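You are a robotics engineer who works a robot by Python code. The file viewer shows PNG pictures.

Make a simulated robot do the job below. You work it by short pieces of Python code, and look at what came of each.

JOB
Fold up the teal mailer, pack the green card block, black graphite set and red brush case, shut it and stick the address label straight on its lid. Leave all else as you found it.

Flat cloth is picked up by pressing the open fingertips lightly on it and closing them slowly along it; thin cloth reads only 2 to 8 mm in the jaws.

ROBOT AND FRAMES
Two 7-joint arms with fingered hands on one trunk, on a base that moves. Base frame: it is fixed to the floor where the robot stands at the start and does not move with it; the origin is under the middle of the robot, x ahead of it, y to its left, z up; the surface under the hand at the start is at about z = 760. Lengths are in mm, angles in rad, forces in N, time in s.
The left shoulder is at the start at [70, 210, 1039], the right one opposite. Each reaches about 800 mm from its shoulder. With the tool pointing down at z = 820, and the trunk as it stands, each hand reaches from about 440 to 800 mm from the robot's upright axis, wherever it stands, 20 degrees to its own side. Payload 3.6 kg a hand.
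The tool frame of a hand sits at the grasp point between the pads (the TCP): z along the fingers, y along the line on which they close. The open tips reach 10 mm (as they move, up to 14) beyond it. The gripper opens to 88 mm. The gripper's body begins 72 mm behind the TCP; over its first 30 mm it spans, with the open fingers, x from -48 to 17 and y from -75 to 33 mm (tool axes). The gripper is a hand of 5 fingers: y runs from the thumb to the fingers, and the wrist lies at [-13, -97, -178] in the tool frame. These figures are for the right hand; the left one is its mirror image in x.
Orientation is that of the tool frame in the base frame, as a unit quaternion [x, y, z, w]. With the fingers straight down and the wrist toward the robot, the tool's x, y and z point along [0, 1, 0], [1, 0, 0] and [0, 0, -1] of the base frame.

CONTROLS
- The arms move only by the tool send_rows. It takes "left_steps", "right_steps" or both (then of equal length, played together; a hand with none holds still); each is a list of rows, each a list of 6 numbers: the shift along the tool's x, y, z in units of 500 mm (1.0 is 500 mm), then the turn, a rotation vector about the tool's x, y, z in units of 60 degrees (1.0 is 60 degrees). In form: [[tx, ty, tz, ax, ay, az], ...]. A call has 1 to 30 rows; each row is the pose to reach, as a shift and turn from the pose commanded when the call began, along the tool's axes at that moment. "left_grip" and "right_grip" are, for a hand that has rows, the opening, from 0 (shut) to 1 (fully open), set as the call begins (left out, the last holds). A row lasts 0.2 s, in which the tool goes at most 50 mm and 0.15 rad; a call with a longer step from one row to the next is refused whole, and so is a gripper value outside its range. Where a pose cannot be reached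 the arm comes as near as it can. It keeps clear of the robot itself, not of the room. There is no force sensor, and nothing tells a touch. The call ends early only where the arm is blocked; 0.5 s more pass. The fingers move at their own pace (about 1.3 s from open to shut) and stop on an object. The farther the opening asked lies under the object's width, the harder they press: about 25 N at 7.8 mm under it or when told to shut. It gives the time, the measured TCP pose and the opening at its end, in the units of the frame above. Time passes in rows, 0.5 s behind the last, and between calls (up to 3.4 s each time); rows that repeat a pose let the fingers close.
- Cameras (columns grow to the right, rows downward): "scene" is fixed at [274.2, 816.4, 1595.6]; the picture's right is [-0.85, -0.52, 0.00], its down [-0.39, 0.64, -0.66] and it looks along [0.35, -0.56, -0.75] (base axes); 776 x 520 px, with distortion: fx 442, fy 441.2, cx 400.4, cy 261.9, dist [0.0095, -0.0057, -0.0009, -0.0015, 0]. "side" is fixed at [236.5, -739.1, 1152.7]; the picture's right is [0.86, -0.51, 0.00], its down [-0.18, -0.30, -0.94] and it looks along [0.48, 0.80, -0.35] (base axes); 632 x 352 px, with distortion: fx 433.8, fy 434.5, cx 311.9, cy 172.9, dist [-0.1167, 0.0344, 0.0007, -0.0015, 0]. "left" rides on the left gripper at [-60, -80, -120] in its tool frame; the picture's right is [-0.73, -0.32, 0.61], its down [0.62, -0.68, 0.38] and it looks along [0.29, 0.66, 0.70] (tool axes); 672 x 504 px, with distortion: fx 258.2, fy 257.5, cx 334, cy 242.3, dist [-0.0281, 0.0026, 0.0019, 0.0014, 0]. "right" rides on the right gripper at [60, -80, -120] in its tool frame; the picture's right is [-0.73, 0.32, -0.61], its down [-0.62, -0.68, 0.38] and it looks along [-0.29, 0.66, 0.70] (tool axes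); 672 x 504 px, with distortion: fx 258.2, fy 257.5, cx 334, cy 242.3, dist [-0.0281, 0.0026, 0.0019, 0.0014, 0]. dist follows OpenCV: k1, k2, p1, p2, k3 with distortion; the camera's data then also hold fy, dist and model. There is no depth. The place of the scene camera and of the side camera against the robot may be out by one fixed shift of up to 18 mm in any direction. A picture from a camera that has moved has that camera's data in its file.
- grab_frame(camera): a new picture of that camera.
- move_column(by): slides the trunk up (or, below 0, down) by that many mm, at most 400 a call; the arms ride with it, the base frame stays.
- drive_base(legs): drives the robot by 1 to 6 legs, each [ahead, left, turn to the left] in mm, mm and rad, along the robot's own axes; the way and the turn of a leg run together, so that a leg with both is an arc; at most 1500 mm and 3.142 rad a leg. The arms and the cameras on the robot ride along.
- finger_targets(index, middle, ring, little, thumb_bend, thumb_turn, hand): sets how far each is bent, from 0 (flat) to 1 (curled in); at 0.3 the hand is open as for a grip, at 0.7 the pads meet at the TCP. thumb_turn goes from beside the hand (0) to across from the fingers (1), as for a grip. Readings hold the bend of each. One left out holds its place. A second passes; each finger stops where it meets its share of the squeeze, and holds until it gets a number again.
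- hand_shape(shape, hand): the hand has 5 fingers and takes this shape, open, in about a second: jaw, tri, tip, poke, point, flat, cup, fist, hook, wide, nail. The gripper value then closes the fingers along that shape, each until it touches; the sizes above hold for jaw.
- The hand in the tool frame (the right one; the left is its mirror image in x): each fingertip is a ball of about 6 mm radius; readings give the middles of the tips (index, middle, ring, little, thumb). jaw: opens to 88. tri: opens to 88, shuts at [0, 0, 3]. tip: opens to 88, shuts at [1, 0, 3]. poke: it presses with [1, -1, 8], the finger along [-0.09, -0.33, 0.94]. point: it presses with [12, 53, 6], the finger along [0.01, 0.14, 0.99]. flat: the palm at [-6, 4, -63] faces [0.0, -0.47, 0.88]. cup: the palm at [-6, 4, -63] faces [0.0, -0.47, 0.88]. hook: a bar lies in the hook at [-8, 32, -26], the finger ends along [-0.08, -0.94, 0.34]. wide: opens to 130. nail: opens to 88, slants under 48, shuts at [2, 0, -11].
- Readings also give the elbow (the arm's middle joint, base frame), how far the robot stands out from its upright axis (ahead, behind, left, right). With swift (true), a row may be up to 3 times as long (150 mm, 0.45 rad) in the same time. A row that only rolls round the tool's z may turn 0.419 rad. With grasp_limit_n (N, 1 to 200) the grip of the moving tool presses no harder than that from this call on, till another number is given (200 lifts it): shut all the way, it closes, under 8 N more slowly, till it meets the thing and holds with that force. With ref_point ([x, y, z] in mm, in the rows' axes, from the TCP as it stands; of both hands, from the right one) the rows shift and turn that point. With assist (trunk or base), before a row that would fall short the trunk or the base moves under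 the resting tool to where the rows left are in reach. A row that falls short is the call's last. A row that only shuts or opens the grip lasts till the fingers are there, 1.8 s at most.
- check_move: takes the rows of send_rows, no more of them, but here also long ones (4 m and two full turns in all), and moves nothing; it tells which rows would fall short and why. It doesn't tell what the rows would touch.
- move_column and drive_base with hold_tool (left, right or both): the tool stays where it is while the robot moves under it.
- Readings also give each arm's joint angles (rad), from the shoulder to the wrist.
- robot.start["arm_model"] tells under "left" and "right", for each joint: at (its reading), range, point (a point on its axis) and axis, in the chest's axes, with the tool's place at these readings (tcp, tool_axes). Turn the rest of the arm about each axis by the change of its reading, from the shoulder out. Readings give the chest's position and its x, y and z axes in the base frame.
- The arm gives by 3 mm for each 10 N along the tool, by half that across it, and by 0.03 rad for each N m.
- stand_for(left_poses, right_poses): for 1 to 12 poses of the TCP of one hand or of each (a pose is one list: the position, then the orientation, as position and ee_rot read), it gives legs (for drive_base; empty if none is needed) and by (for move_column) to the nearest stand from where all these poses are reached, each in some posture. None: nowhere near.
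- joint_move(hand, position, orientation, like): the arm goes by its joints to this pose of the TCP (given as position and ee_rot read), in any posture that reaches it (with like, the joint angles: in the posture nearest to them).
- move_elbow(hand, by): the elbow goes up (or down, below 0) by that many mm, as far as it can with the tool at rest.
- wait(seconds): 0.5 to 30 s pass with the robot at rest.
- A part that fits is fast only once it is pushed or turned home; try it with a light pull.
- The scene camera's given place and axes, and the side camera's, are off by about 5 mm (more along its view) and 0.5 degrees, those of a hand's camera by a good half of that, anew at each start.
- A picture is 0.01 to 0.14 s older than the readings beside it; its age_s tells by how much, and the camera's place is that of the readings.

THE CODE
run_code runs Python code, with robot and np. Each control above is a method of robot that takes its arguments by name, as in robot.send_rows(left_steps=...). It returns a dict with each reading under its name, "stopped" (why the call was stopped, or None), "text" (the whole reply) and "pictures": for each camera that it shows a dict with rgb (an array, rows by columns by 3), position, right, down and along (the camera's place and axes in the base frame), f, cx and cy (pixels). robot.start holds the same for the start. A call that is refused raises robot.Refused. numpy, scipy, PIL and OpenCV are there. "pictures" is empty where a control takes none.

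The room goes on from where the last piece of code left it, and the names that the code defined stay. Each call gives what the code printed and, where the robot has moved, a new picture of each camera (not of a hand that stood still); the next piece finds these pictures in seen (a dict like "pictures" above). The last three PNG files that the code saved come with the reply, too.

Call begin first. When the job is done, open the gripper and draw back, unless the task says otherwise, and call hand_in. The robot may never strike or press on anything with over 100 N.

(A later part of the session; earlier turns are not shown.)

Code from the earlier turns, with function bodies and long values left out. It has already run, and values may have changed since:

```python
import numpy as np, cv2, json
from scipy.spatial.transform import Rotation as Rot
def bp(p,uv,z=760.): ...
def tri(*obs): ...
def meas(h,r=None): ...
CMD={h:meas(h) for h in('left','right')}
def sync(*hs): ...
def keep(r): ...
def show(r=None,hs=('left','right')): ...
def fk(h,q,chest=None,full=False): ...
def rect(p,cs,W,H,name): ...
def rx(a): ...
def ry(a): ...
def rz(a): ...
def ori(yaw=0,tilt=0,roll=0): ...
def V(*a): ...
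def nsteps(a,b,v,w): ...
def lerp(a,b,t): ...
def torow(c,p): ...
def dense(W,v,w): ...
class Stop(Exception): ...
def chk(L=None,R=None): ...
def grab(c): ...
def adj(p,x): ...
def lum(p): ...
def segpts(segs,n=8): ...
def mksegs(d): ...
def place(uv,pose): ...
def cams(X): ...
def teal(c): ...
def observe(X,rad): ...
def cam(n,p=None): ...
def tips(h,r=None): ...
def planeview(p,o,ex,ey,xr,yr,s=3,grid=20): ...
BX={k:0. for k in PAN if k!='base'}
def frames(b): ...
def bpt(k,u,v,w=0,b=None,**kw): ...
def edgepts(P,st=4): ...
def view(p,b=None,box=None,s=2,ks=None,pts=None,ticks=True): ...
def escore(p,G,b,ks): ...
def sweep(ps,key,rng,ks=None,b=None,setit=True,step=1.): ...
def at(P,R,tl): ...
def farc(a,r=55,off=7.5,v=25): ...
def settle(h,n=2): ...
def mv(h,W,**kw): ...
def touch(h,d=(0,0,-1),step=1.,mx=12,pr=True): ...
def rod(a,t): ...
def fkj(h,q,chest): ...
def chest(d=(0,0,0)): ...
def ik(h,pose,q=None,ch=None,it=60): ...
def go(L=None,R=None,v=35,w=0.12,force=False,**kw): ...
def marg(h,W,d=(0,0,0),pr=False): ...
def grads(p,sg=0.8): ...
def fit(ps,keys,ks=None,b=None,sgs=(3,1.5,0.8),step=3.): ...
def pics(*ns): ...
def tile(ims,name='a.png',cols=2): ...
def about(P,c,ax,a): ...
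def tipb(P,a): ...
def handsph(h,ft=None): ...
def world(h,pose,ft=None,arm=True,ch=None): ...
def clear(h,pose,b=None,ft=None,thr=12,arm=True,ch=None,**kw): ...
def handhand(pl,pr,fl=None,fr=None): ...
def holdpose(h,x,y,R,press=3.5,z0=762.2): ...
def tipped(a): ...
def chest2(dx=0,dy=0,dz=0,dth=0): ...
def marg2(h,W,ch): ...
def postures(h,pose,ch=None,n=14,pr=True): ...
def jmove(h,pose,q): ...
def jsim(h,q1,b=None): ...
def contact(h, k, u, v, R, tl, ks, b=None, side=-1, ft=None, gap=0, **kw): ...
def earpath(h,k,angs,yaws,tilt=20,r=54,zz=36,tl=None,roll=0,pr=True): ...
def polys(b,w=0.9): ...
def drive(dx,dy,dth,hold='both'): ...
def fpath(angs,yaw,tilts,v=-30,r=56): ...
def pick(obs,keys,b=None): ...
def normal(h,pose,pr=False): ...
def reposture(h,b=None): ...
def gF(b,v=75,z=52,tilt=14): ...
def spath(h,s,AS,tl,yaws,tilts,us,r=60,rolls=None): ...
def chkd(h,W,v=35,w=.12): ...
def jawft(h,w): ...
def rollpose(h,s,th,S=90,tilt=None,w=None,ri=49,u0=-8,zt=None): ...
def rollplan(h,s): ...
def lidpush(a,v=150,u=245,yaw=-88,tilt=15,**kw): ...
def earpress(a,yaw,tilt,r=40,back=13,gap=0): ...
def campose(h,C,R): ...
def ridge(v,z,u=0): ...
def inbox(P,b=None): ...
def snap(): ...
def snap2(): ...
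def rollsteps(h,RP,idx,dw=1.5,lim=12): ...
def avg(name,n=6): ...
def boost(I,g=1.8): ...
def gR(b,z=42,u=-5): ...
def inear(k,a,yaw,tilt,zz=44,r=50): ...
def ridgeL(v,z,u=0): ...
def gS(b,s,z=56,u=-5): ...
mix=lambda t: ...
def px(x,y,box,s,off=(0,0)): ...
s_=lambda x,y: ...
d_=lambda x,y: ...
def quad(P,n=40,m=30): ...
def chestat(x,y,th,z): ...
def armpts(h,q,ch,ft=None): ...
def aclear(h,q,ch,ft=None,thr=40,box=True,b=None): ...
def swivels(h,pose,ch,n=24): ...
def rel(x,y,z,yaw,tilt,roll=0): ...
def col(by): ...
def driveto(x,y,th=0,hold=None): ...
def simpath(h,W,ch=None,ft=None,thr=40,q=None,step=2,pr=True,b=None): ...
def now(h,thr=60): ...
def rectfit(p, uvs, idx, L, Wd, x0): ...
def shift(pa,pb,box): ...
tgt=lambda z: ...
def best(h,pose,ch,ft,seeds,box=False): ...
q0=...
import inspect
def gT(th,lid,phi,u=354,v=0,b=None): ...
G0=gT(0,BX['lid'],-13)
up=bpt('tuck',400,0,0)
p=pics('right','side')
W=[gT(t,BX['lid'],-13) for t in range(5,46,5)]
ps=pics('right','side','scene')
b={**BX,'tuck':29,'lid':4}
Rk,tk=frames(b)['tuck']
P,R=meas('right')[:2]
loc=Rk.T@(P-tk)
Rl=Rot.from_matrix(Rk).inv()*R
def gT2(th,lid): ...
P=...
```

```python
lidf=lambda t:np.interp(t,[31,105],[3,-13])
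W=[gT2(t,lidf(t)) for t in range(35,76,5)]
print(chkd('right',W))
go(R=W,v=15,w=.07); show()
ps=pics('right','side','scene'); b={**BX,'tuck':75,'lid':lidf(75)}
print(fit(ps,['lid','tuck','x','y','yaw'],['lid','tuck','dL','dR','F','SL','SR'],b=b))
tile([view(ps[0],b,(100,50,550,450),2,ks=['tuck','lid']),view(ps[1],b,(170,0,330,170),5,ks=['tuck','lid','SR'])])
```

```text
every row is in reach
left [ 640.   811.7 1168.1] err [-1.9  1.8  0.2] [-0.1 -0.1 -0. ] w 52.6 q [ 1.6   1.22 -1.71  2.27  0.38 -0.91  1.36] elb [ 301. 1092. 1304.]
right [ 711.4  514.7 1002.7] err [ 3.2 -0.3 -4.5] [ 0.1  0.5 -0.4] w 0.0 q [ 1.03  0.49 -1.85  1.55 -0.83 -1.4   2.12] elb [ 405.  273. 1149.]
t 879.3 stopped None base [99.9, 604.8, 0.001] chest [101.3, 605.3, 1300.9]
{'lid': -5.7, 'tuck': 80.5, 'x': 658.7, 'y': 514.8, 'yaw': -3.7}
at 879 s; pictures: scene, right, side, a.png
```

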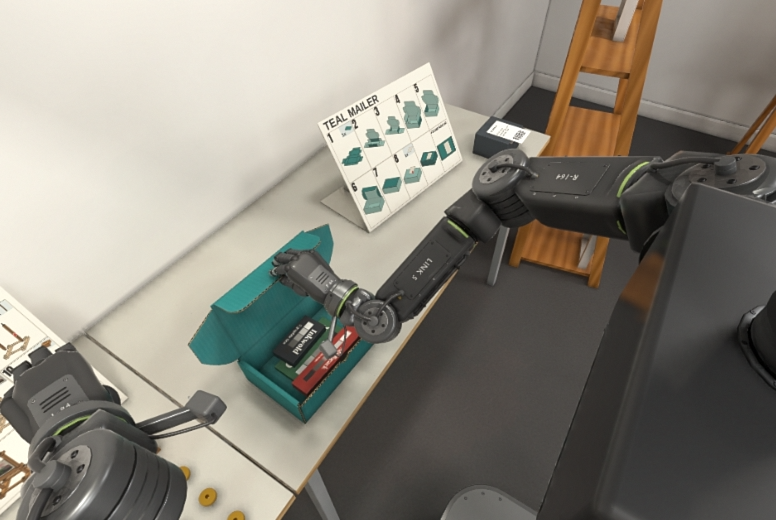

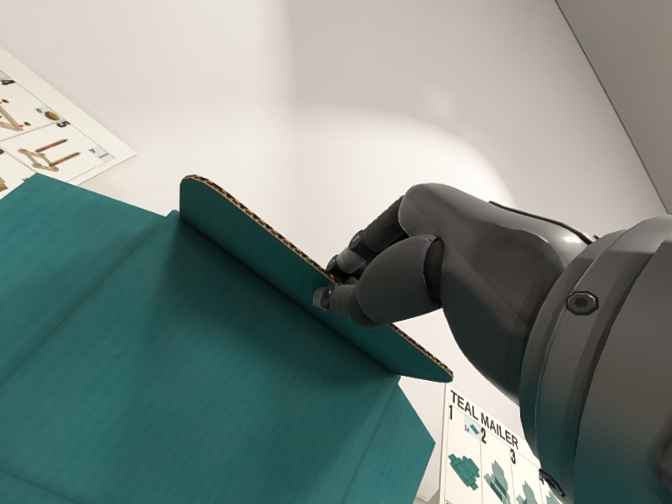

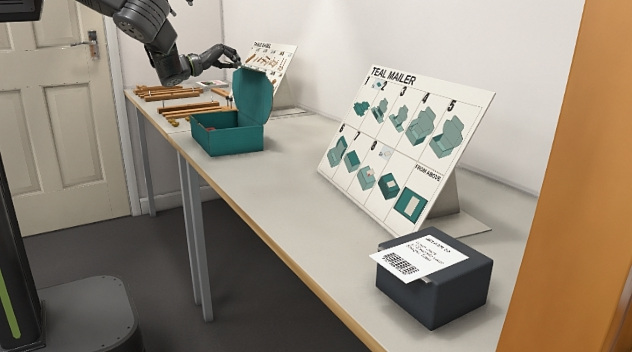

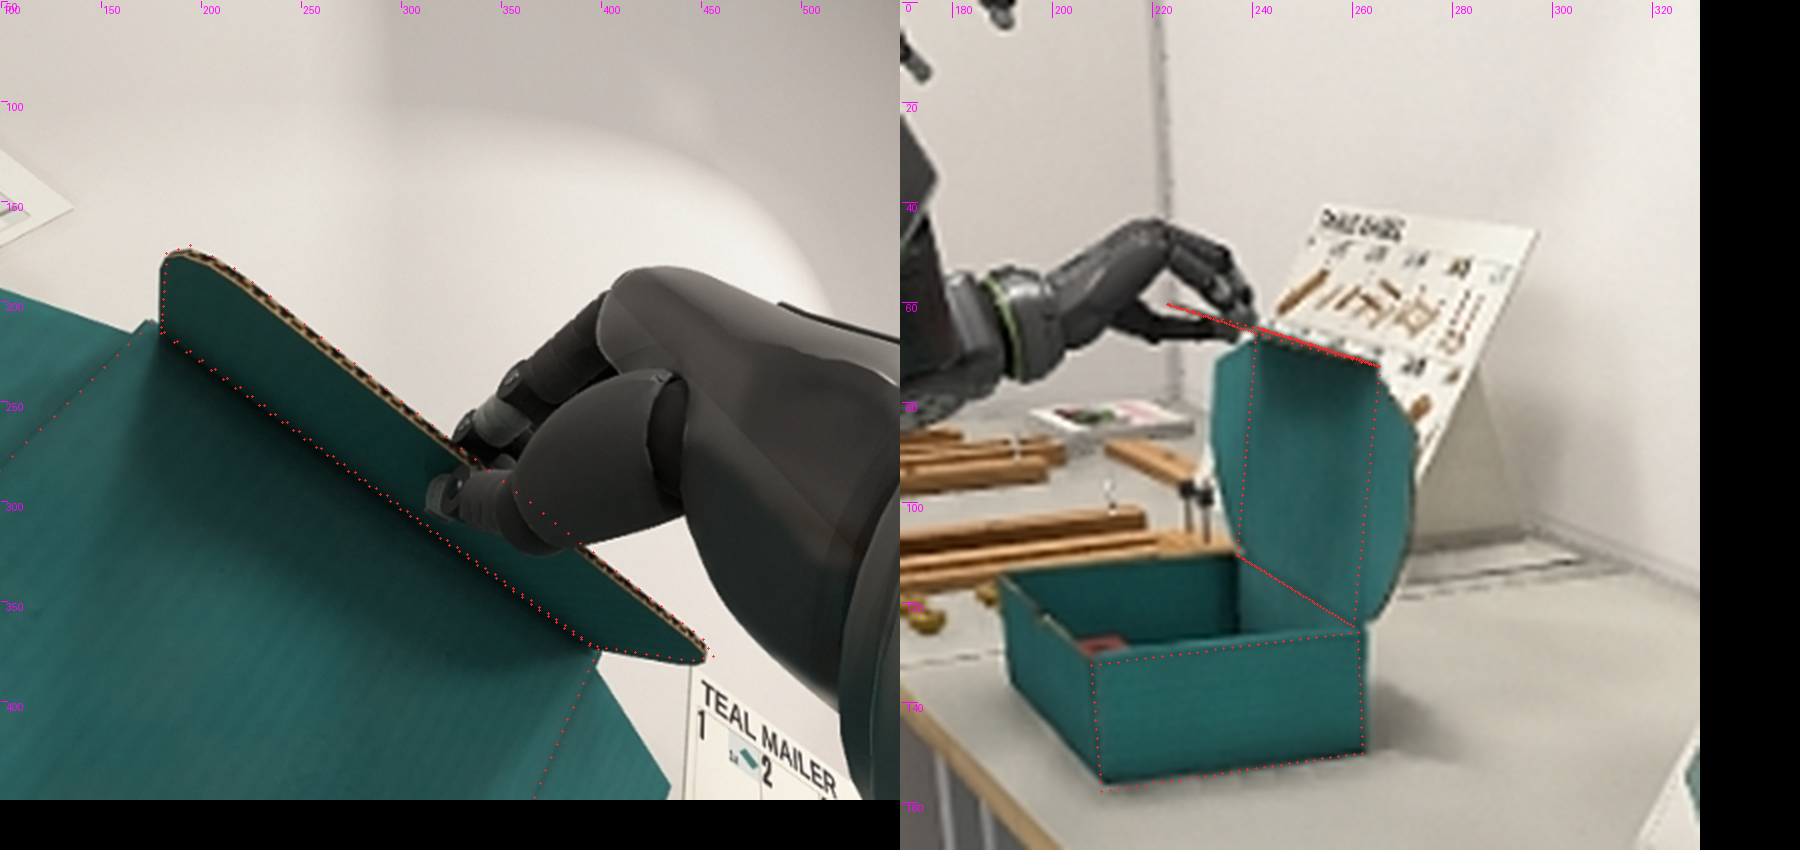

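```python
go(R=[CMD['right']]*2); show()
ps=pics('right','side','scene')
print(fit(ps,['lid','tuck','x','y','z','yaw','pitch','roll'],['lid','tuck','dL','dR','F','SL','SR'],b=b))
tile([view(ps[2],b,(170,200,420,440),3.6,ks=['tuck','lid','F','SL']),view(ps[1],b,(170,0,330,170),5,ks=['tuck','lid','SR','F'])])
```

```text
left [ 640.   811.8 1168.3] err [-1.9  1.9  0.4] [-0.1 -0.1 -0. ] w 52.6 q [ 1.6   1.22 -1.71  2.27  0.38 -0.91  1.36] elb [ 301. 1092. 1304.]
right [ 711.3  514.6 1002.3] err [ 3.1 -0.4 -4.9] [ 0.1  0.3 -0.3] w 0.0 q [ 1.03  0.49 -1.85  1.55 -0.84 -1.4   2.12] elb [ 405.  273. 1149.]
t 879.9 stopped None base [99.9, 604.8, 0.001] chest [101.3, 605.3, 1300.9]
{'lid': -4.1, 'tuck': 80.2, 'x': 660.8, 'y': 517.2, 'z': 763.0, 'yaw': -4.1, 'pitch': 0.6, 'roll': 0.2}
at 880 s; pictures: scene, side, a.png
```

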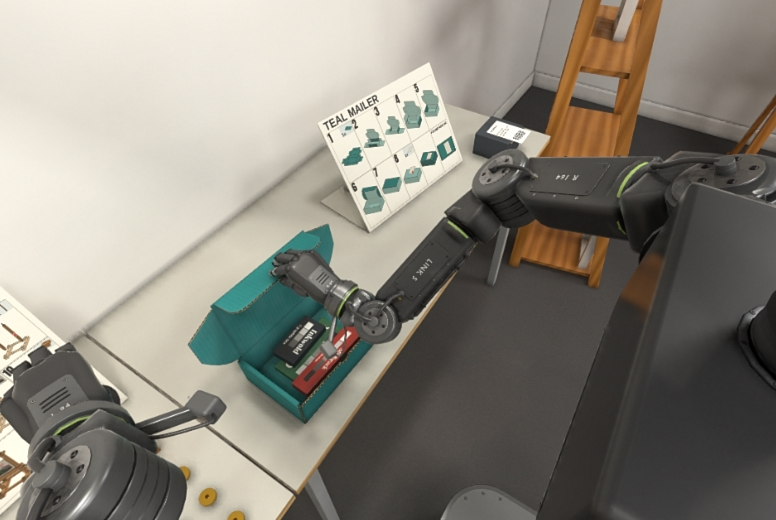

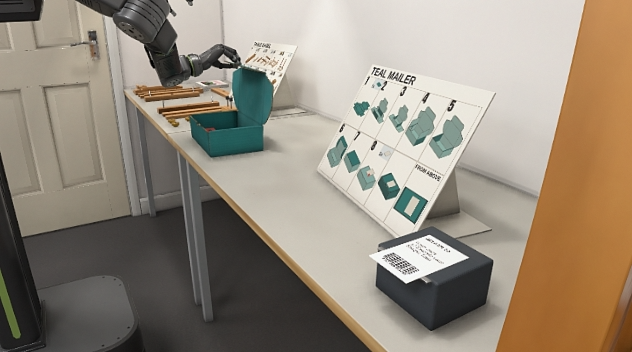

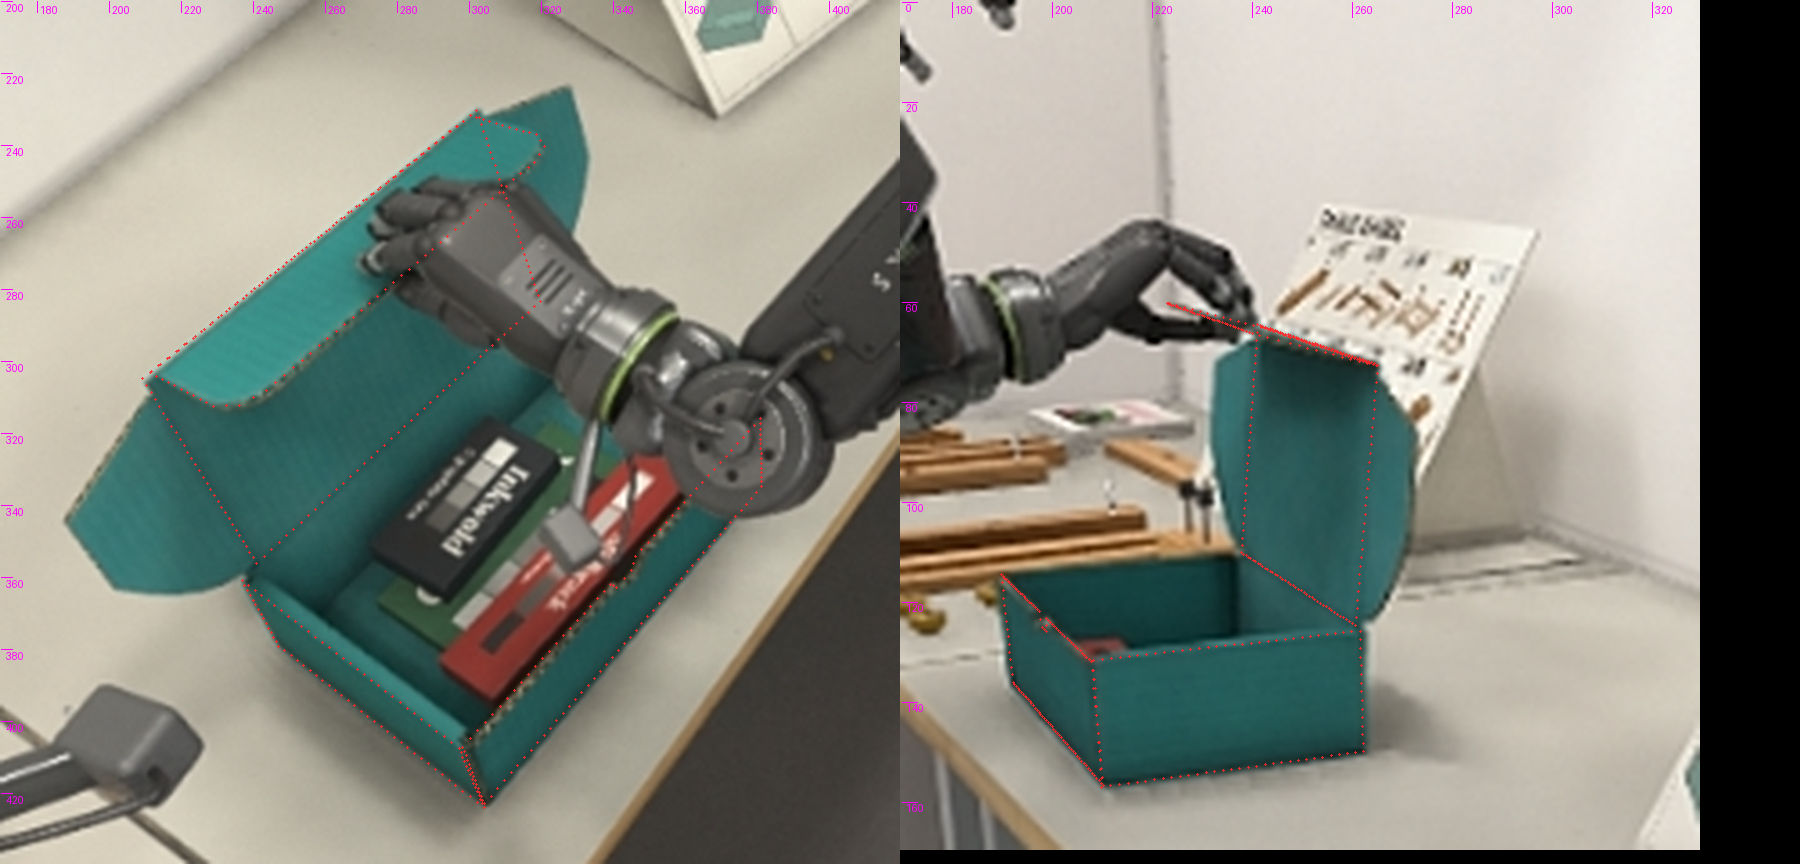

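```python
sync('right'); P,R=CMD['right']
K=bpt('lid',304,0,0,b=b); ax=rz(0).apply([0,-1,0])
def rotK(a): 
    Q=Rot.from_rotvec(ax*np.radians(a)); return (K+Q.apply(P-K)+V(0,0,-1),Q*R)
W=[rotK(a) for a in (4,8,12,16,20,24)]
print(K,W[-1][0],np.degrees(np.arctan2(W[-1][1].apply([0,0,1])[0],-W[-1][1].apply([0,0,1])[2])))
print({k:v for k,v in clear('right',W[-1],b={**b,'tuck':104},thr=40).items() if 'tuck' not in k}); simpath('right',W,thr=1); print(chkd('right',W))
go(R=W,v=10,w=.05); show()
ps=pics('right','side','scene'); b['tuck']=103
print(fit(ps,['lid','tuck','x','y','yaw','pitch'],['lid','tuck','dL','dR','F','SL','SR'],b=b))
tile([view(ps[2],b,(170,200,420,440),3.6,ks=['tuck','lid','F','SL']),view(ps[1],b,(170,0,330,170),5,ks=['tuck','lid','SR','F'])])
```

```text
[761.83465276 509.03966793 986.49143905] [709.23902926 514.6        979.37898308] 87.40224101561239
{'wrist:F': 30, 'forearm:F': 33, 'cam:F': 39}
min margin 0.28 {} end q [ 0.39  0.15 -0.82  0.97 -2.2  -1.14  2.53] elb [ 304.  370. 1026.]
every row is in reach
left [ 639.9  811.6 1168.2] err [-2.   1.7  0.3] [-0.1 -0.1 -0. ] w 52.6 q [ 1.6   1.22 -1.71  2.27  0.38 -0.91  1.36] elb [ 301. 1092. 1304.]
right [706.8 514.8 977.9] err [-2.4  0.2 -1.5] [ 0.1 -0.1  0.4] w 0.0 q [ 0.64  0.28 -1.42  0.99 -1.63 -1.42  2.43] elb [ 354.  336. 1060.]
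t 882.9 stopped None base [99.9, 604.8, 0.001] chest [100.5, 606.0, 1300.6]
{'lid': -3.9, 'tuck': 105.9, 'x': 660.6, 'y': 516.8, 'yaw': -4.0, 'pitch': 0.3}
at 883 s; pictures: scene, right, side, a.png
```

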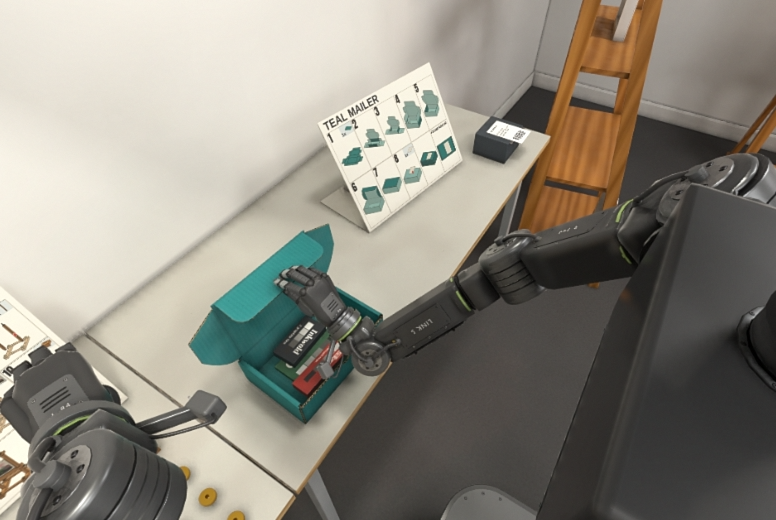

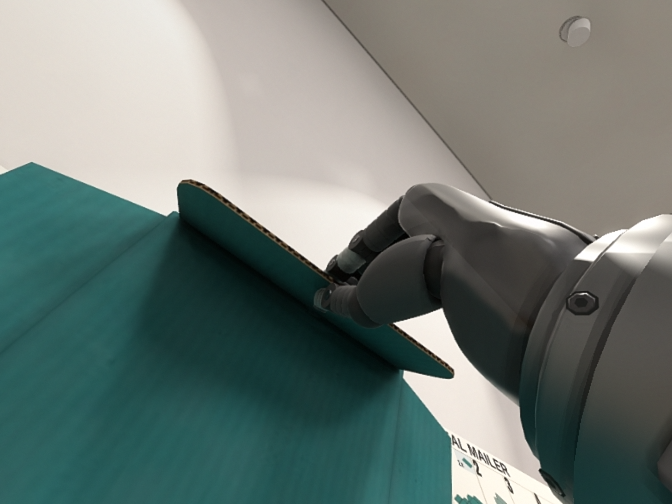

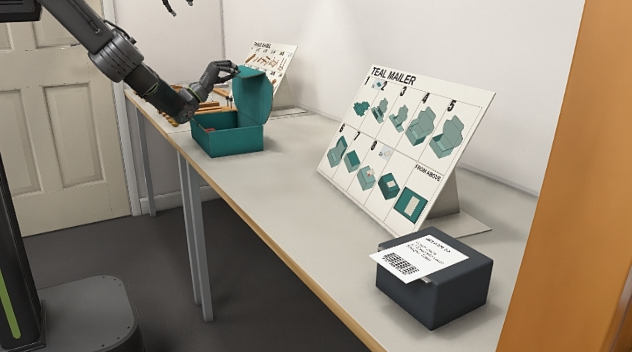

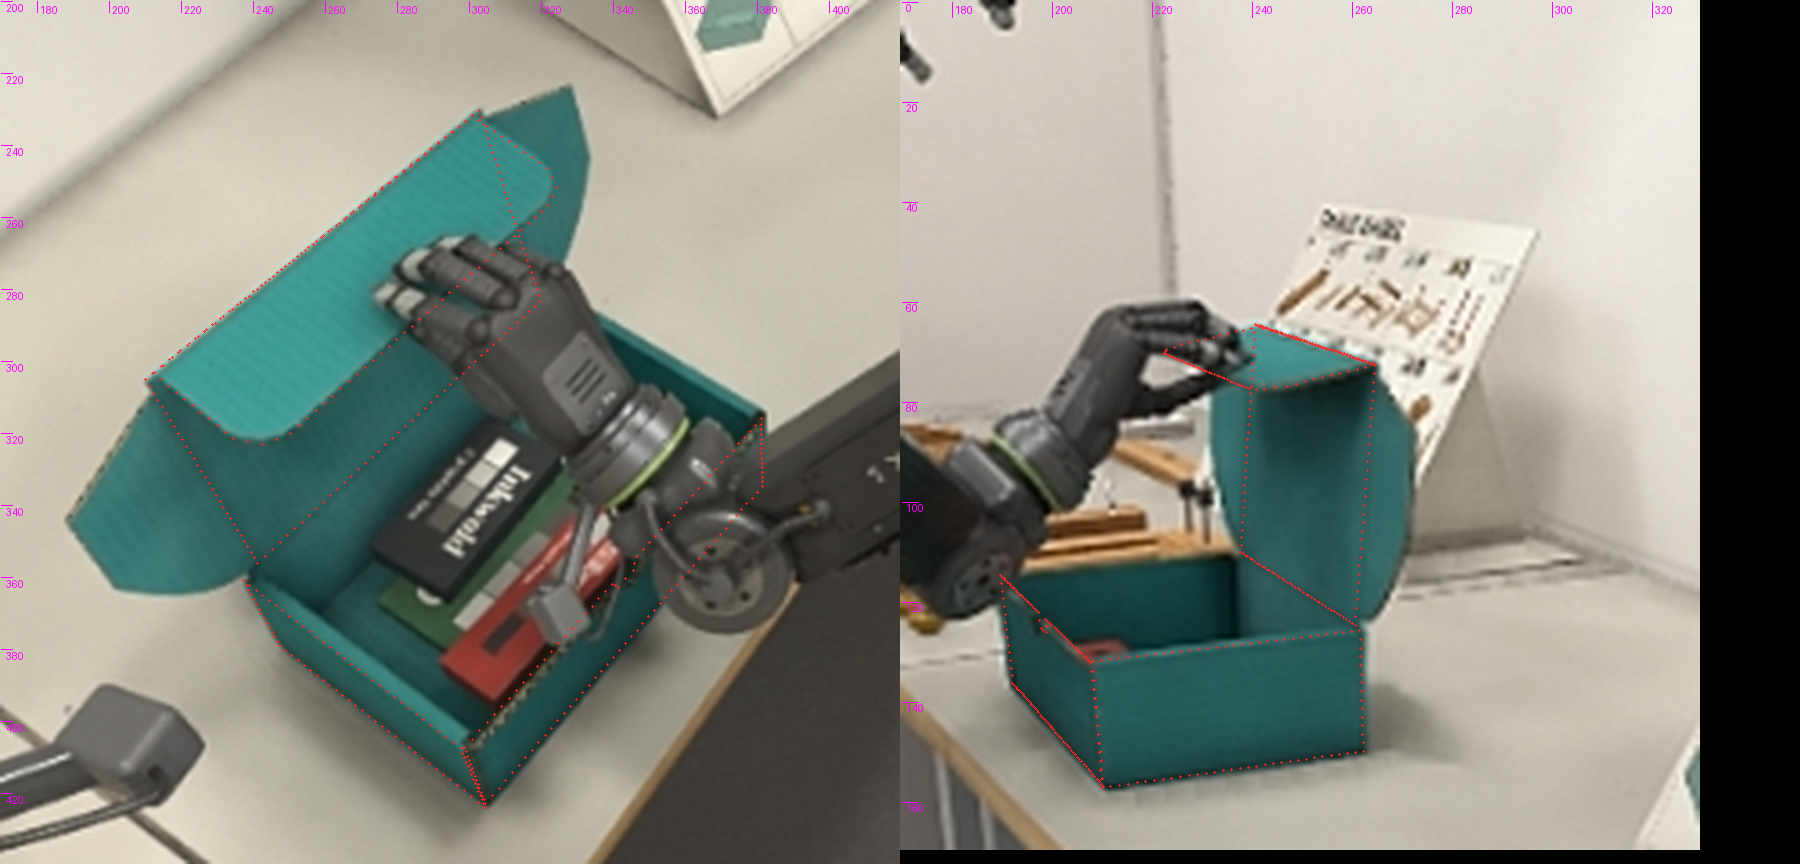

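```python
go(R=[rotK(a) for a in (20,16,12,8,4)],v=10,w=.06)
go(R=[CMD['right']]*5,rg=.55)
P1,R1=CMD['right']
W=[(P1+R1.apply([0,0,-50]),R1),(V(600,440,1060),ori(0,50))]
simpath('right',W,thr=1); go(R=W,v=18,w=.08); show()
ps=pics('right','side','scene'); b.update(tuck=70,lid=0,pitch=0,roll=0,z=761.6)
print(fit(ps,['lid','tuck','x','y','yaw'],['lid','tuck','dL','dR','F','SL','SR'],b=b))
tile([view(ps[2],b,(170,200,420,440),3.6,ks=['tuck','lid','F','SL']),view(ps[1],b,(170,0,330,170),5,ks=['tuck','lid','SR','F'])])
```

```text
min margin 0.26 {} end q [-0.03  0.58 -0.51  2.26 -0.69 -0.84  1.1 ] elb [ 187.  239. 1035.]
left [ 641.   811.3 1168.6] err [-0.9  1.4  0.7] [-0.1 -0.1 -0. ] w 52.6 q [ 1.6   1.22 -1.71  2.27  0.38 -0.91  1.36] elb [ 301. 1092. 1304.]
right [ 600.   439.  1055.4] err [ 0.  -1.  -4.6] [ 0.1  0.2 -0. ] w 47.4 q [ 0.35  0.89 -1.01  2.26 -0.74 -1.13  1.5 ] elb [ 256.  170. 1107.]
t 890.2 stopped None base [99.9, 604.8, 0.001] chest [102.2, 604.7, 1301.3]
{'lid': -3.3, 'tuck': 70.1, 'x': 660.2, 'y': 516.3, 'yaw': -4.1}
at 890 s; pictures: scene, right, side, a.png
```

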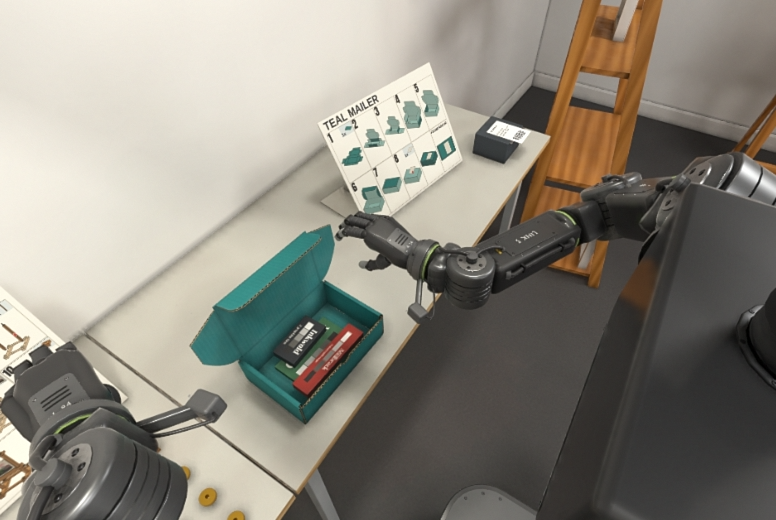

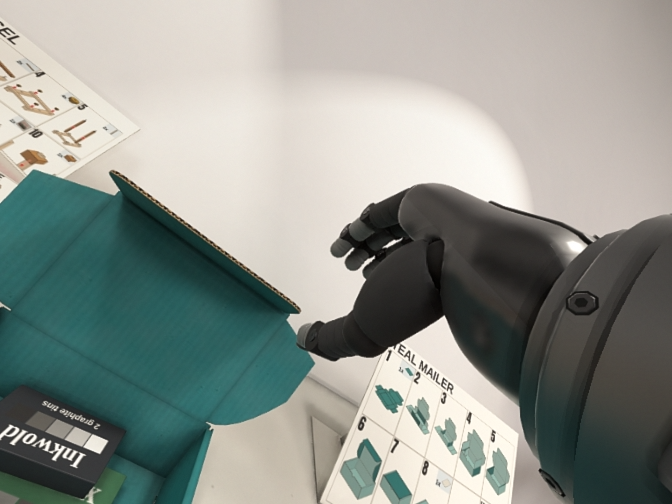

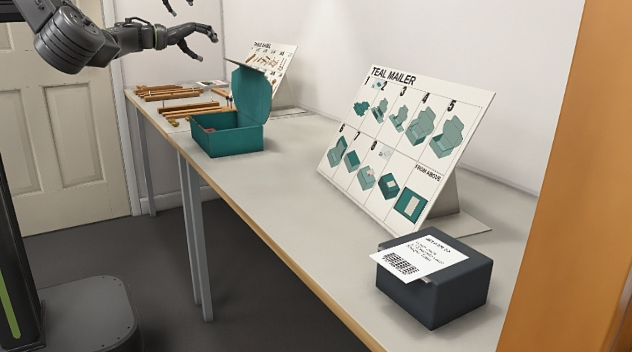

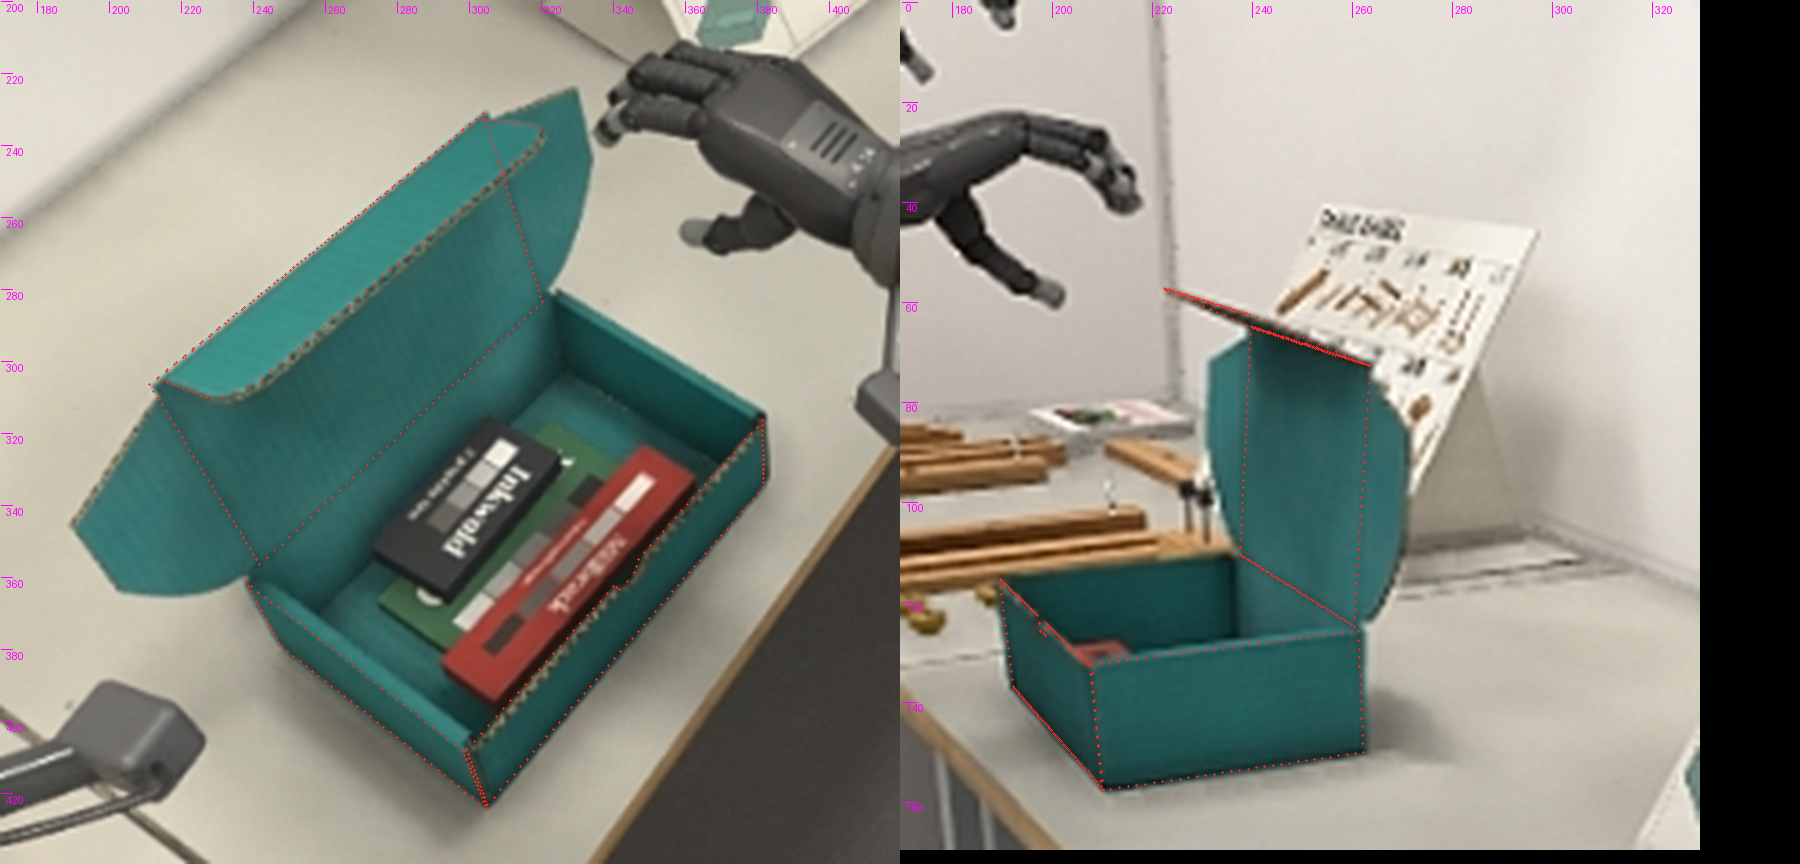

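```python
BX.update(b)
def gD(s,th,beta=30,d=47,hh=102,b=None,back=0,**kw):
    k='dL' if s>0 else 'dR'; Rk,tk=frames({**(b or BX),k:th,**kw})[k]
    z=V(-np.sin(np.radians(beta)),-s*np.cos(np.radians(beta)),0); y=V(0,0,-1); x=np.cross(y,z)
    R=Rot.from_matrix(Rk@np.stack([x,y,z],1))
    return (Rk@V(152.5+hh,s*(109.5+d),0)+tk-back*R.apply([0,0,1]),R)
for (x,y,z) in [(85,550,1205),(85,550,1280),(140,550,1280),(140,550,1205),(180,550,1280)]:
  ch=chestat(x,y,-4,z)
  for beta in (25,45):
    out=[]
    for h,s in(('left',1),('right',-1)):
        q=np.array([1.2,.9,-1.5,1.8,0,-.5,1.]); r=[]
        for th,bk in ((0,50),(0,0),(25,0),(50,0),(70,0),(50,50)):
            P=gD(s,th,beta,back=bk); m,q,ps=ik(h,P,q,ch,it=70); r.append(round(float(m),2))
            if th==0 and bk==0: q0=q.round(1)
        out.append((r,q0,q.round(1)))
    print((x,y,z),beta,out[0],out[1][0])
for beta in (25,45):
  for th in (0,35,70):
    print(beta,th,clear('left',gD(1,th,beta),ft=jawft('left',30),arm=False,thr=20,dL=th),handhand(gD(1,th,beta),gD(-1,th,beta)))
```

```text
(85, 550, 1205) 25 ([0.35, 0.41, 0.84, 0.45, 0.29, 0.38], array([ 1.4,  0.6, -2.1,  0.9,  0.3,  0.6,  2.6]), array([ 0.3,  0.4, -0.3,  1.9,  0. , -1. ,  1.8])) [0.36, 0.43, 0.84, 0.42, 0.27, 0.37]
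(85, 550, 1205) 45 ([0.74, 0.81, 0.83, 0.29, -0.01, 0.28], array([ 1.2,  0.7, -1.4,  1.1,  2. , -0.6,  0.4]), array([ 1.5,  0.8, -1.8,  1.9,  0.5, -1.1,  2.5])) [0.77, 0.84, 0.81, 0.27, -0.02, 0.26]
(85, 550, 1280) 25 ([0.41, 0.46, 0.92, 0.66, 0.42, 0.61], array([ 1.2,  0.5, -1.9,  0.6,  0.2,  0.7,  2.5]), array([ 0.2,  0.4, -0.4,  1.8, -0.1, -0.8,  1.9])) [0.43, 0.47, 0.93, 0.64, 0.4, 0.59]
(85, 550, 1280) 45 ([0.75, 0.81, 0.9, 0.33, -0.03, 0.3], array([ 1. ,  0.6, -1.3,  0.9,  2. , -0.6,  0.1]), array([ 1.1,  0.8, -1.5,  1.8,  0.3, -1.1,  2.4])) [0.79, 0.84, 0.88, 0.31, -0.04, 0.27]
(140, 550, 1280) 25 ([0.58, 0.63, 0.93, 0.6, 0.39, 0.53], array([ 1.2,  0.7, -1.9,  1.1,  0.3,  0.5,  2.4]), array([ 0. ,  0.4, -0.3,  2. , -0.2, -0.8,  1.9])) [0.59, 0.64, 0.92, 0.59, 0.39, 0.53]
(140, 550, 1280) 45 ([0.85, 0.97, 0.79, 0.21, 0.14, 0.12], array([ 1.1,  0.8, -1.5,  1.3,  1.9, -0.4,  0.4]), array([ 0.2,  0.1, -0.2,  2. , -0.1, -1.3,  1.3])) [0.86, 0.99, 0.77, 0.19, 0.14, 0.12]
(140, 550, 1205) 25 ([0.45, 0.53, 0.74, 0.36, 0.26, 0.33], array([ 1.4,  0.8, -2. ,  1.3,  0.4,  0.4,  2.5]), array([ 0.1,  0.4, -0.3,  2.2, -0. , -1.1,  1.8])) [0.46, 0.53, 0.73, 0.35, 0.26, 0.32]
(140, 550, 1205) 45 ([0.87, 0.95, 0.72, 0.17, -0.13, 0.17], array([ 1.3,  0.9, -1.6,  1.4,  1.8, -0.5,  0.6]), array([ 1.5,  0.9, -1.8,  2.1,  0.5, -1.2,  2.6])) [0.88, 0.96, 0.7, 0.16, -0.14, 0.15]
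(180, 550, 1280) 25 ([0.61, 0.71, 0.77, 0.58, 0.39, 0.4], array([ 1.2,  0.8, -1.9,  1.3,  0.4,  0.4,  2.3]), array([-0.1,  0.4, -0.3,  2.1, -0.2, -0.9,  1.9])) [0.61, 0.72, 0.76, 0.58, 0.39, 0.4]
(180, 550, 1280) 45 ([0.95, 0.96, 0.69, 0.12, 0.13, 0.1], array([ 1.1,  0.9, -1.6,  1.5,  1.7, -0.3,  0.6]), array([ 0. ,  0. , -0.1,  2.1, -0.2, -1.3,  1.3])) [0.95, 0.96, 0.69, 0.12, 0.13, 0.1]
25 0 {'thumb:dL': 14, 'index:dL': 14, 'ring:dL': 14, 'middle:dL': 14, 'little:dL': 17} (291, 'index', 'index')
25 35 {'thumb:dL': 14, 'index:dL': 14, 'ring:dL': 14, 'middle:dL': 14, 'little:dL': 17} (242, 'thumb', 'thumb')
25 70 {'thumb:dL': 14, 'index:dL': 14, 'ring:dL': 14, 'middle:dL': 14, 'little:dL': 17} (93, 'wrist', 'wrist')
45 0 {'thumb:dL': 14, 'index:dL': 14, 'ring:dL': 14, 'middle:dL': 14} (289, 'index', 'index')
45 35 {'thumb:dL': 14, 'index:dL': 14, 'ring:dL': 14, 'middle:dL': 14} (225, 'cam', 'cam')
45 70 {'thumb:dL': 14, 'index:dL': 14, 'ring:dL': 14, 'middle:dL': 14} (71, 'wrist', 'wrist')
at 890 s; pictures: none, as the robot has not moved
```

```python
ps=pics('scene','side','left')
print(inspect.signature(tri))
print('BR',bp(ps[0],(128,400),766),bp(ps[2],(467,341),766))
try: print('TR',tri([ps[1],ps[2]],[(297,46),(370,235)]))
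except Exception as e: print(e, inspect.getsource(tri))
tile([view(ps[2],None,(200,180,560,504),2.5)])
driveto(120,552,-4); col(-20); show()
for h,s in(('left',1),('right',-1)):
    W=[gD(s,BX['dL' if s>0 else 'dR'],25,back=70)]
    print(W[0][0]); simpath(h,W,thr=60); print(chkd(h,W))
```

```text
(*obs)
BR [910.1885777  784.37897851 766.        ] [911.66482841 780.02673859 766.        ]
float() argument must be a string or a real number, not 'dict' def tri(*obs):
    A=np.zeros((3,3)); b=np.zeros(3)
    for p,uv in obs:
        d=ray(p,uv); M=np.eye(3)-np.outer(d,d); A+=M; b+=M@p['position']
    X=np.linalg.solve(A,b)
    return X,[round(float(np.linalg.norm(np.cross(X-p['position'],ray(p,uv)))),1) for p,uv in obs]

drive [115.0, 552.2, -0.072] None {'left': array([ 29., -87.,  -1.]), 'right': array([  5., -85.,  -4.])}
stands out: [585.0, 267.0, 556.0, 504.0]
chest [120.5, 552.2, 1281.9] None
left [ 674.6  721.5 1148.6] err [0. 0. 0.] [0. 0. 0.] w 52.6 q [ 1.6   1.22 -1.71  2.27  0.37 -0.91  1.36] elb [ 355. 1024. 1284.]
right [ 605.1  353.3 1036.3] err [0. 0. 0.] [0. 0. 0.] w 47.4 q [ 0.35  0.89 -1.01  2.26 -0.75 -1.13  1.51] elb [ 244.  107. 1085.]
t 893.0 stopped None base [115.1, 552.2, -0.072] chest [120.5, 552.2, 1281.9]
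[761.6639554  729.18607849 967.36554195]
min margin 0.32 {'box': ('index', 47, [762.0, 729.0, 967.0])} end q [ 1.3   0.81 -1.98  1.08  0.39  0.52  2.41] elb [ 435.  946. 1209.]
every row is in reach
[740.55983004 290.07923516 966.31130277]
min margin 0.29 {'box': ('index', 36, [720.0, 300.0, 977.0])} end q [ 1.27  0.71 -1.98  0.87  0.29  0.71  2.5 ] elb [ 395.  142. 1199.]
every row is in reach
at 893 s; pictures: scene, right, left, side, a.png
```

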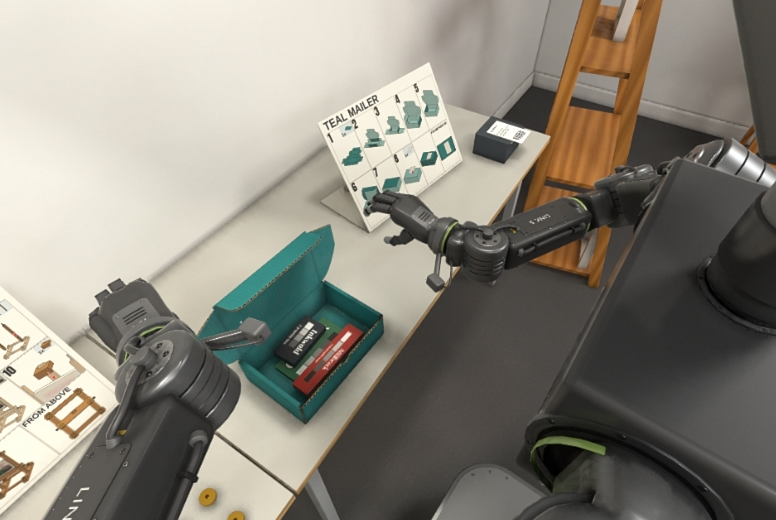

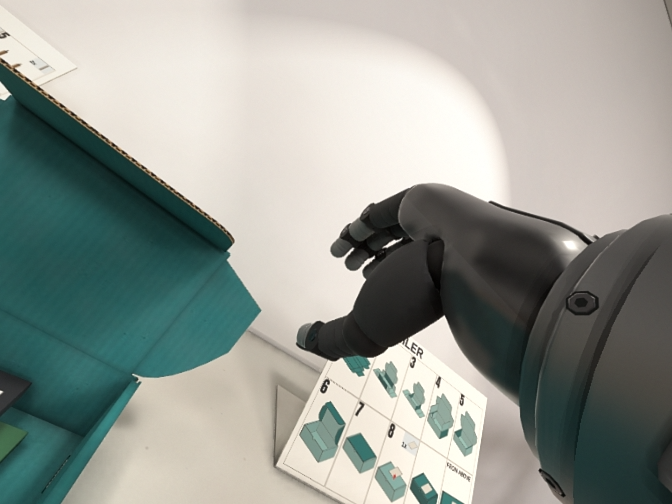

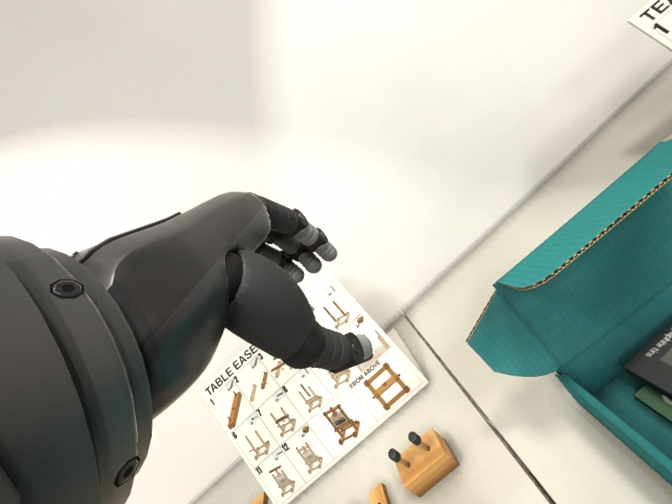

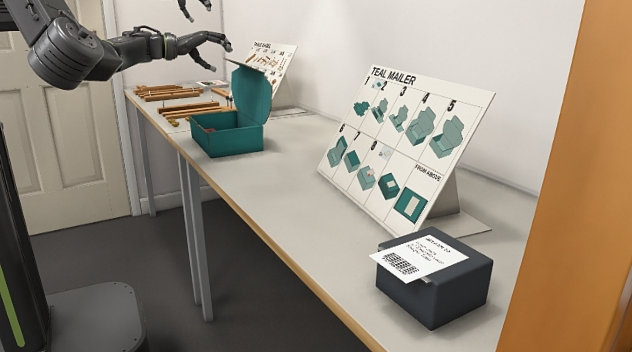

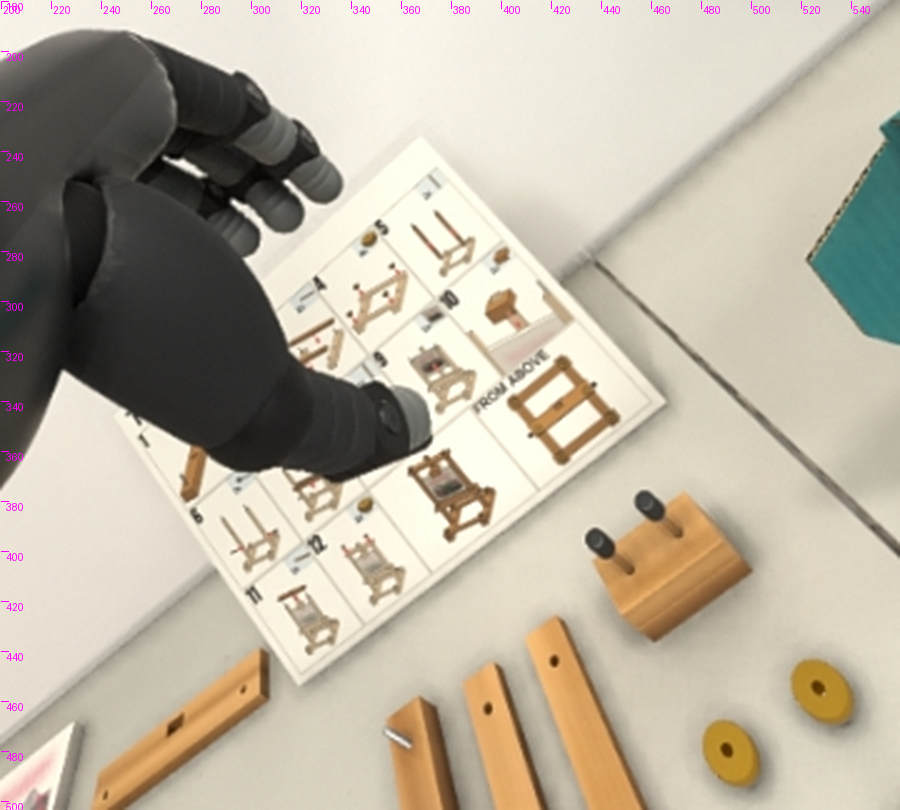

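```python
go(L=[gD(1,BX['dL'],25,back=60)],R=[(V(660,290,1010),ori(35,55,-25)) if False else gD(-1,BX['dR'],25,back=60)],v=18,w=.08,lg=.5,rg=.5); show()
ps=pics('left','right','side','scene')
print(fit(ps,['lid','dL','dR','x','y','yaw'],['lid','tuck','dL','dR','F','SL','SR']))
tile([view(ps[0],BX,(200,50,672,450),2,ks=['dL','lid','tuck']),view(ps[1],BX,(0,50,472,450),2,ks=['dR','lid','tuck'])])
```

```text
left [760.7 719.  961.8] err [-0.6 -1.2 -1.3] [ 0.1 -0.1 -0. ] w 43.5 q [ 1.5   0.72 -2.41  1.13  0.94  0.6   2.09] elb [ 456.  929. 1241.]
right [742.8 299.2 961. ] err [ 2.1  0.  -1.1] [ 0.1 -0.   0.1] w 44.0 q [ 1.4   0.65 -2.3   0.91  0.67  0.73  2.31] elb [ 410.  149. 1218.]
t 897.8 stopped None base [115.1, 552.2, -0.072] chest [123.6, 551.0, 1280.5]
{'lid': -3.2, 'dL': 6.0, 'dR': 2.0, 'x': 660.6, 'y': 515.0, 'yaw': -3.5}
at 898 s; pictures: scene, right, left, side, a.png
```

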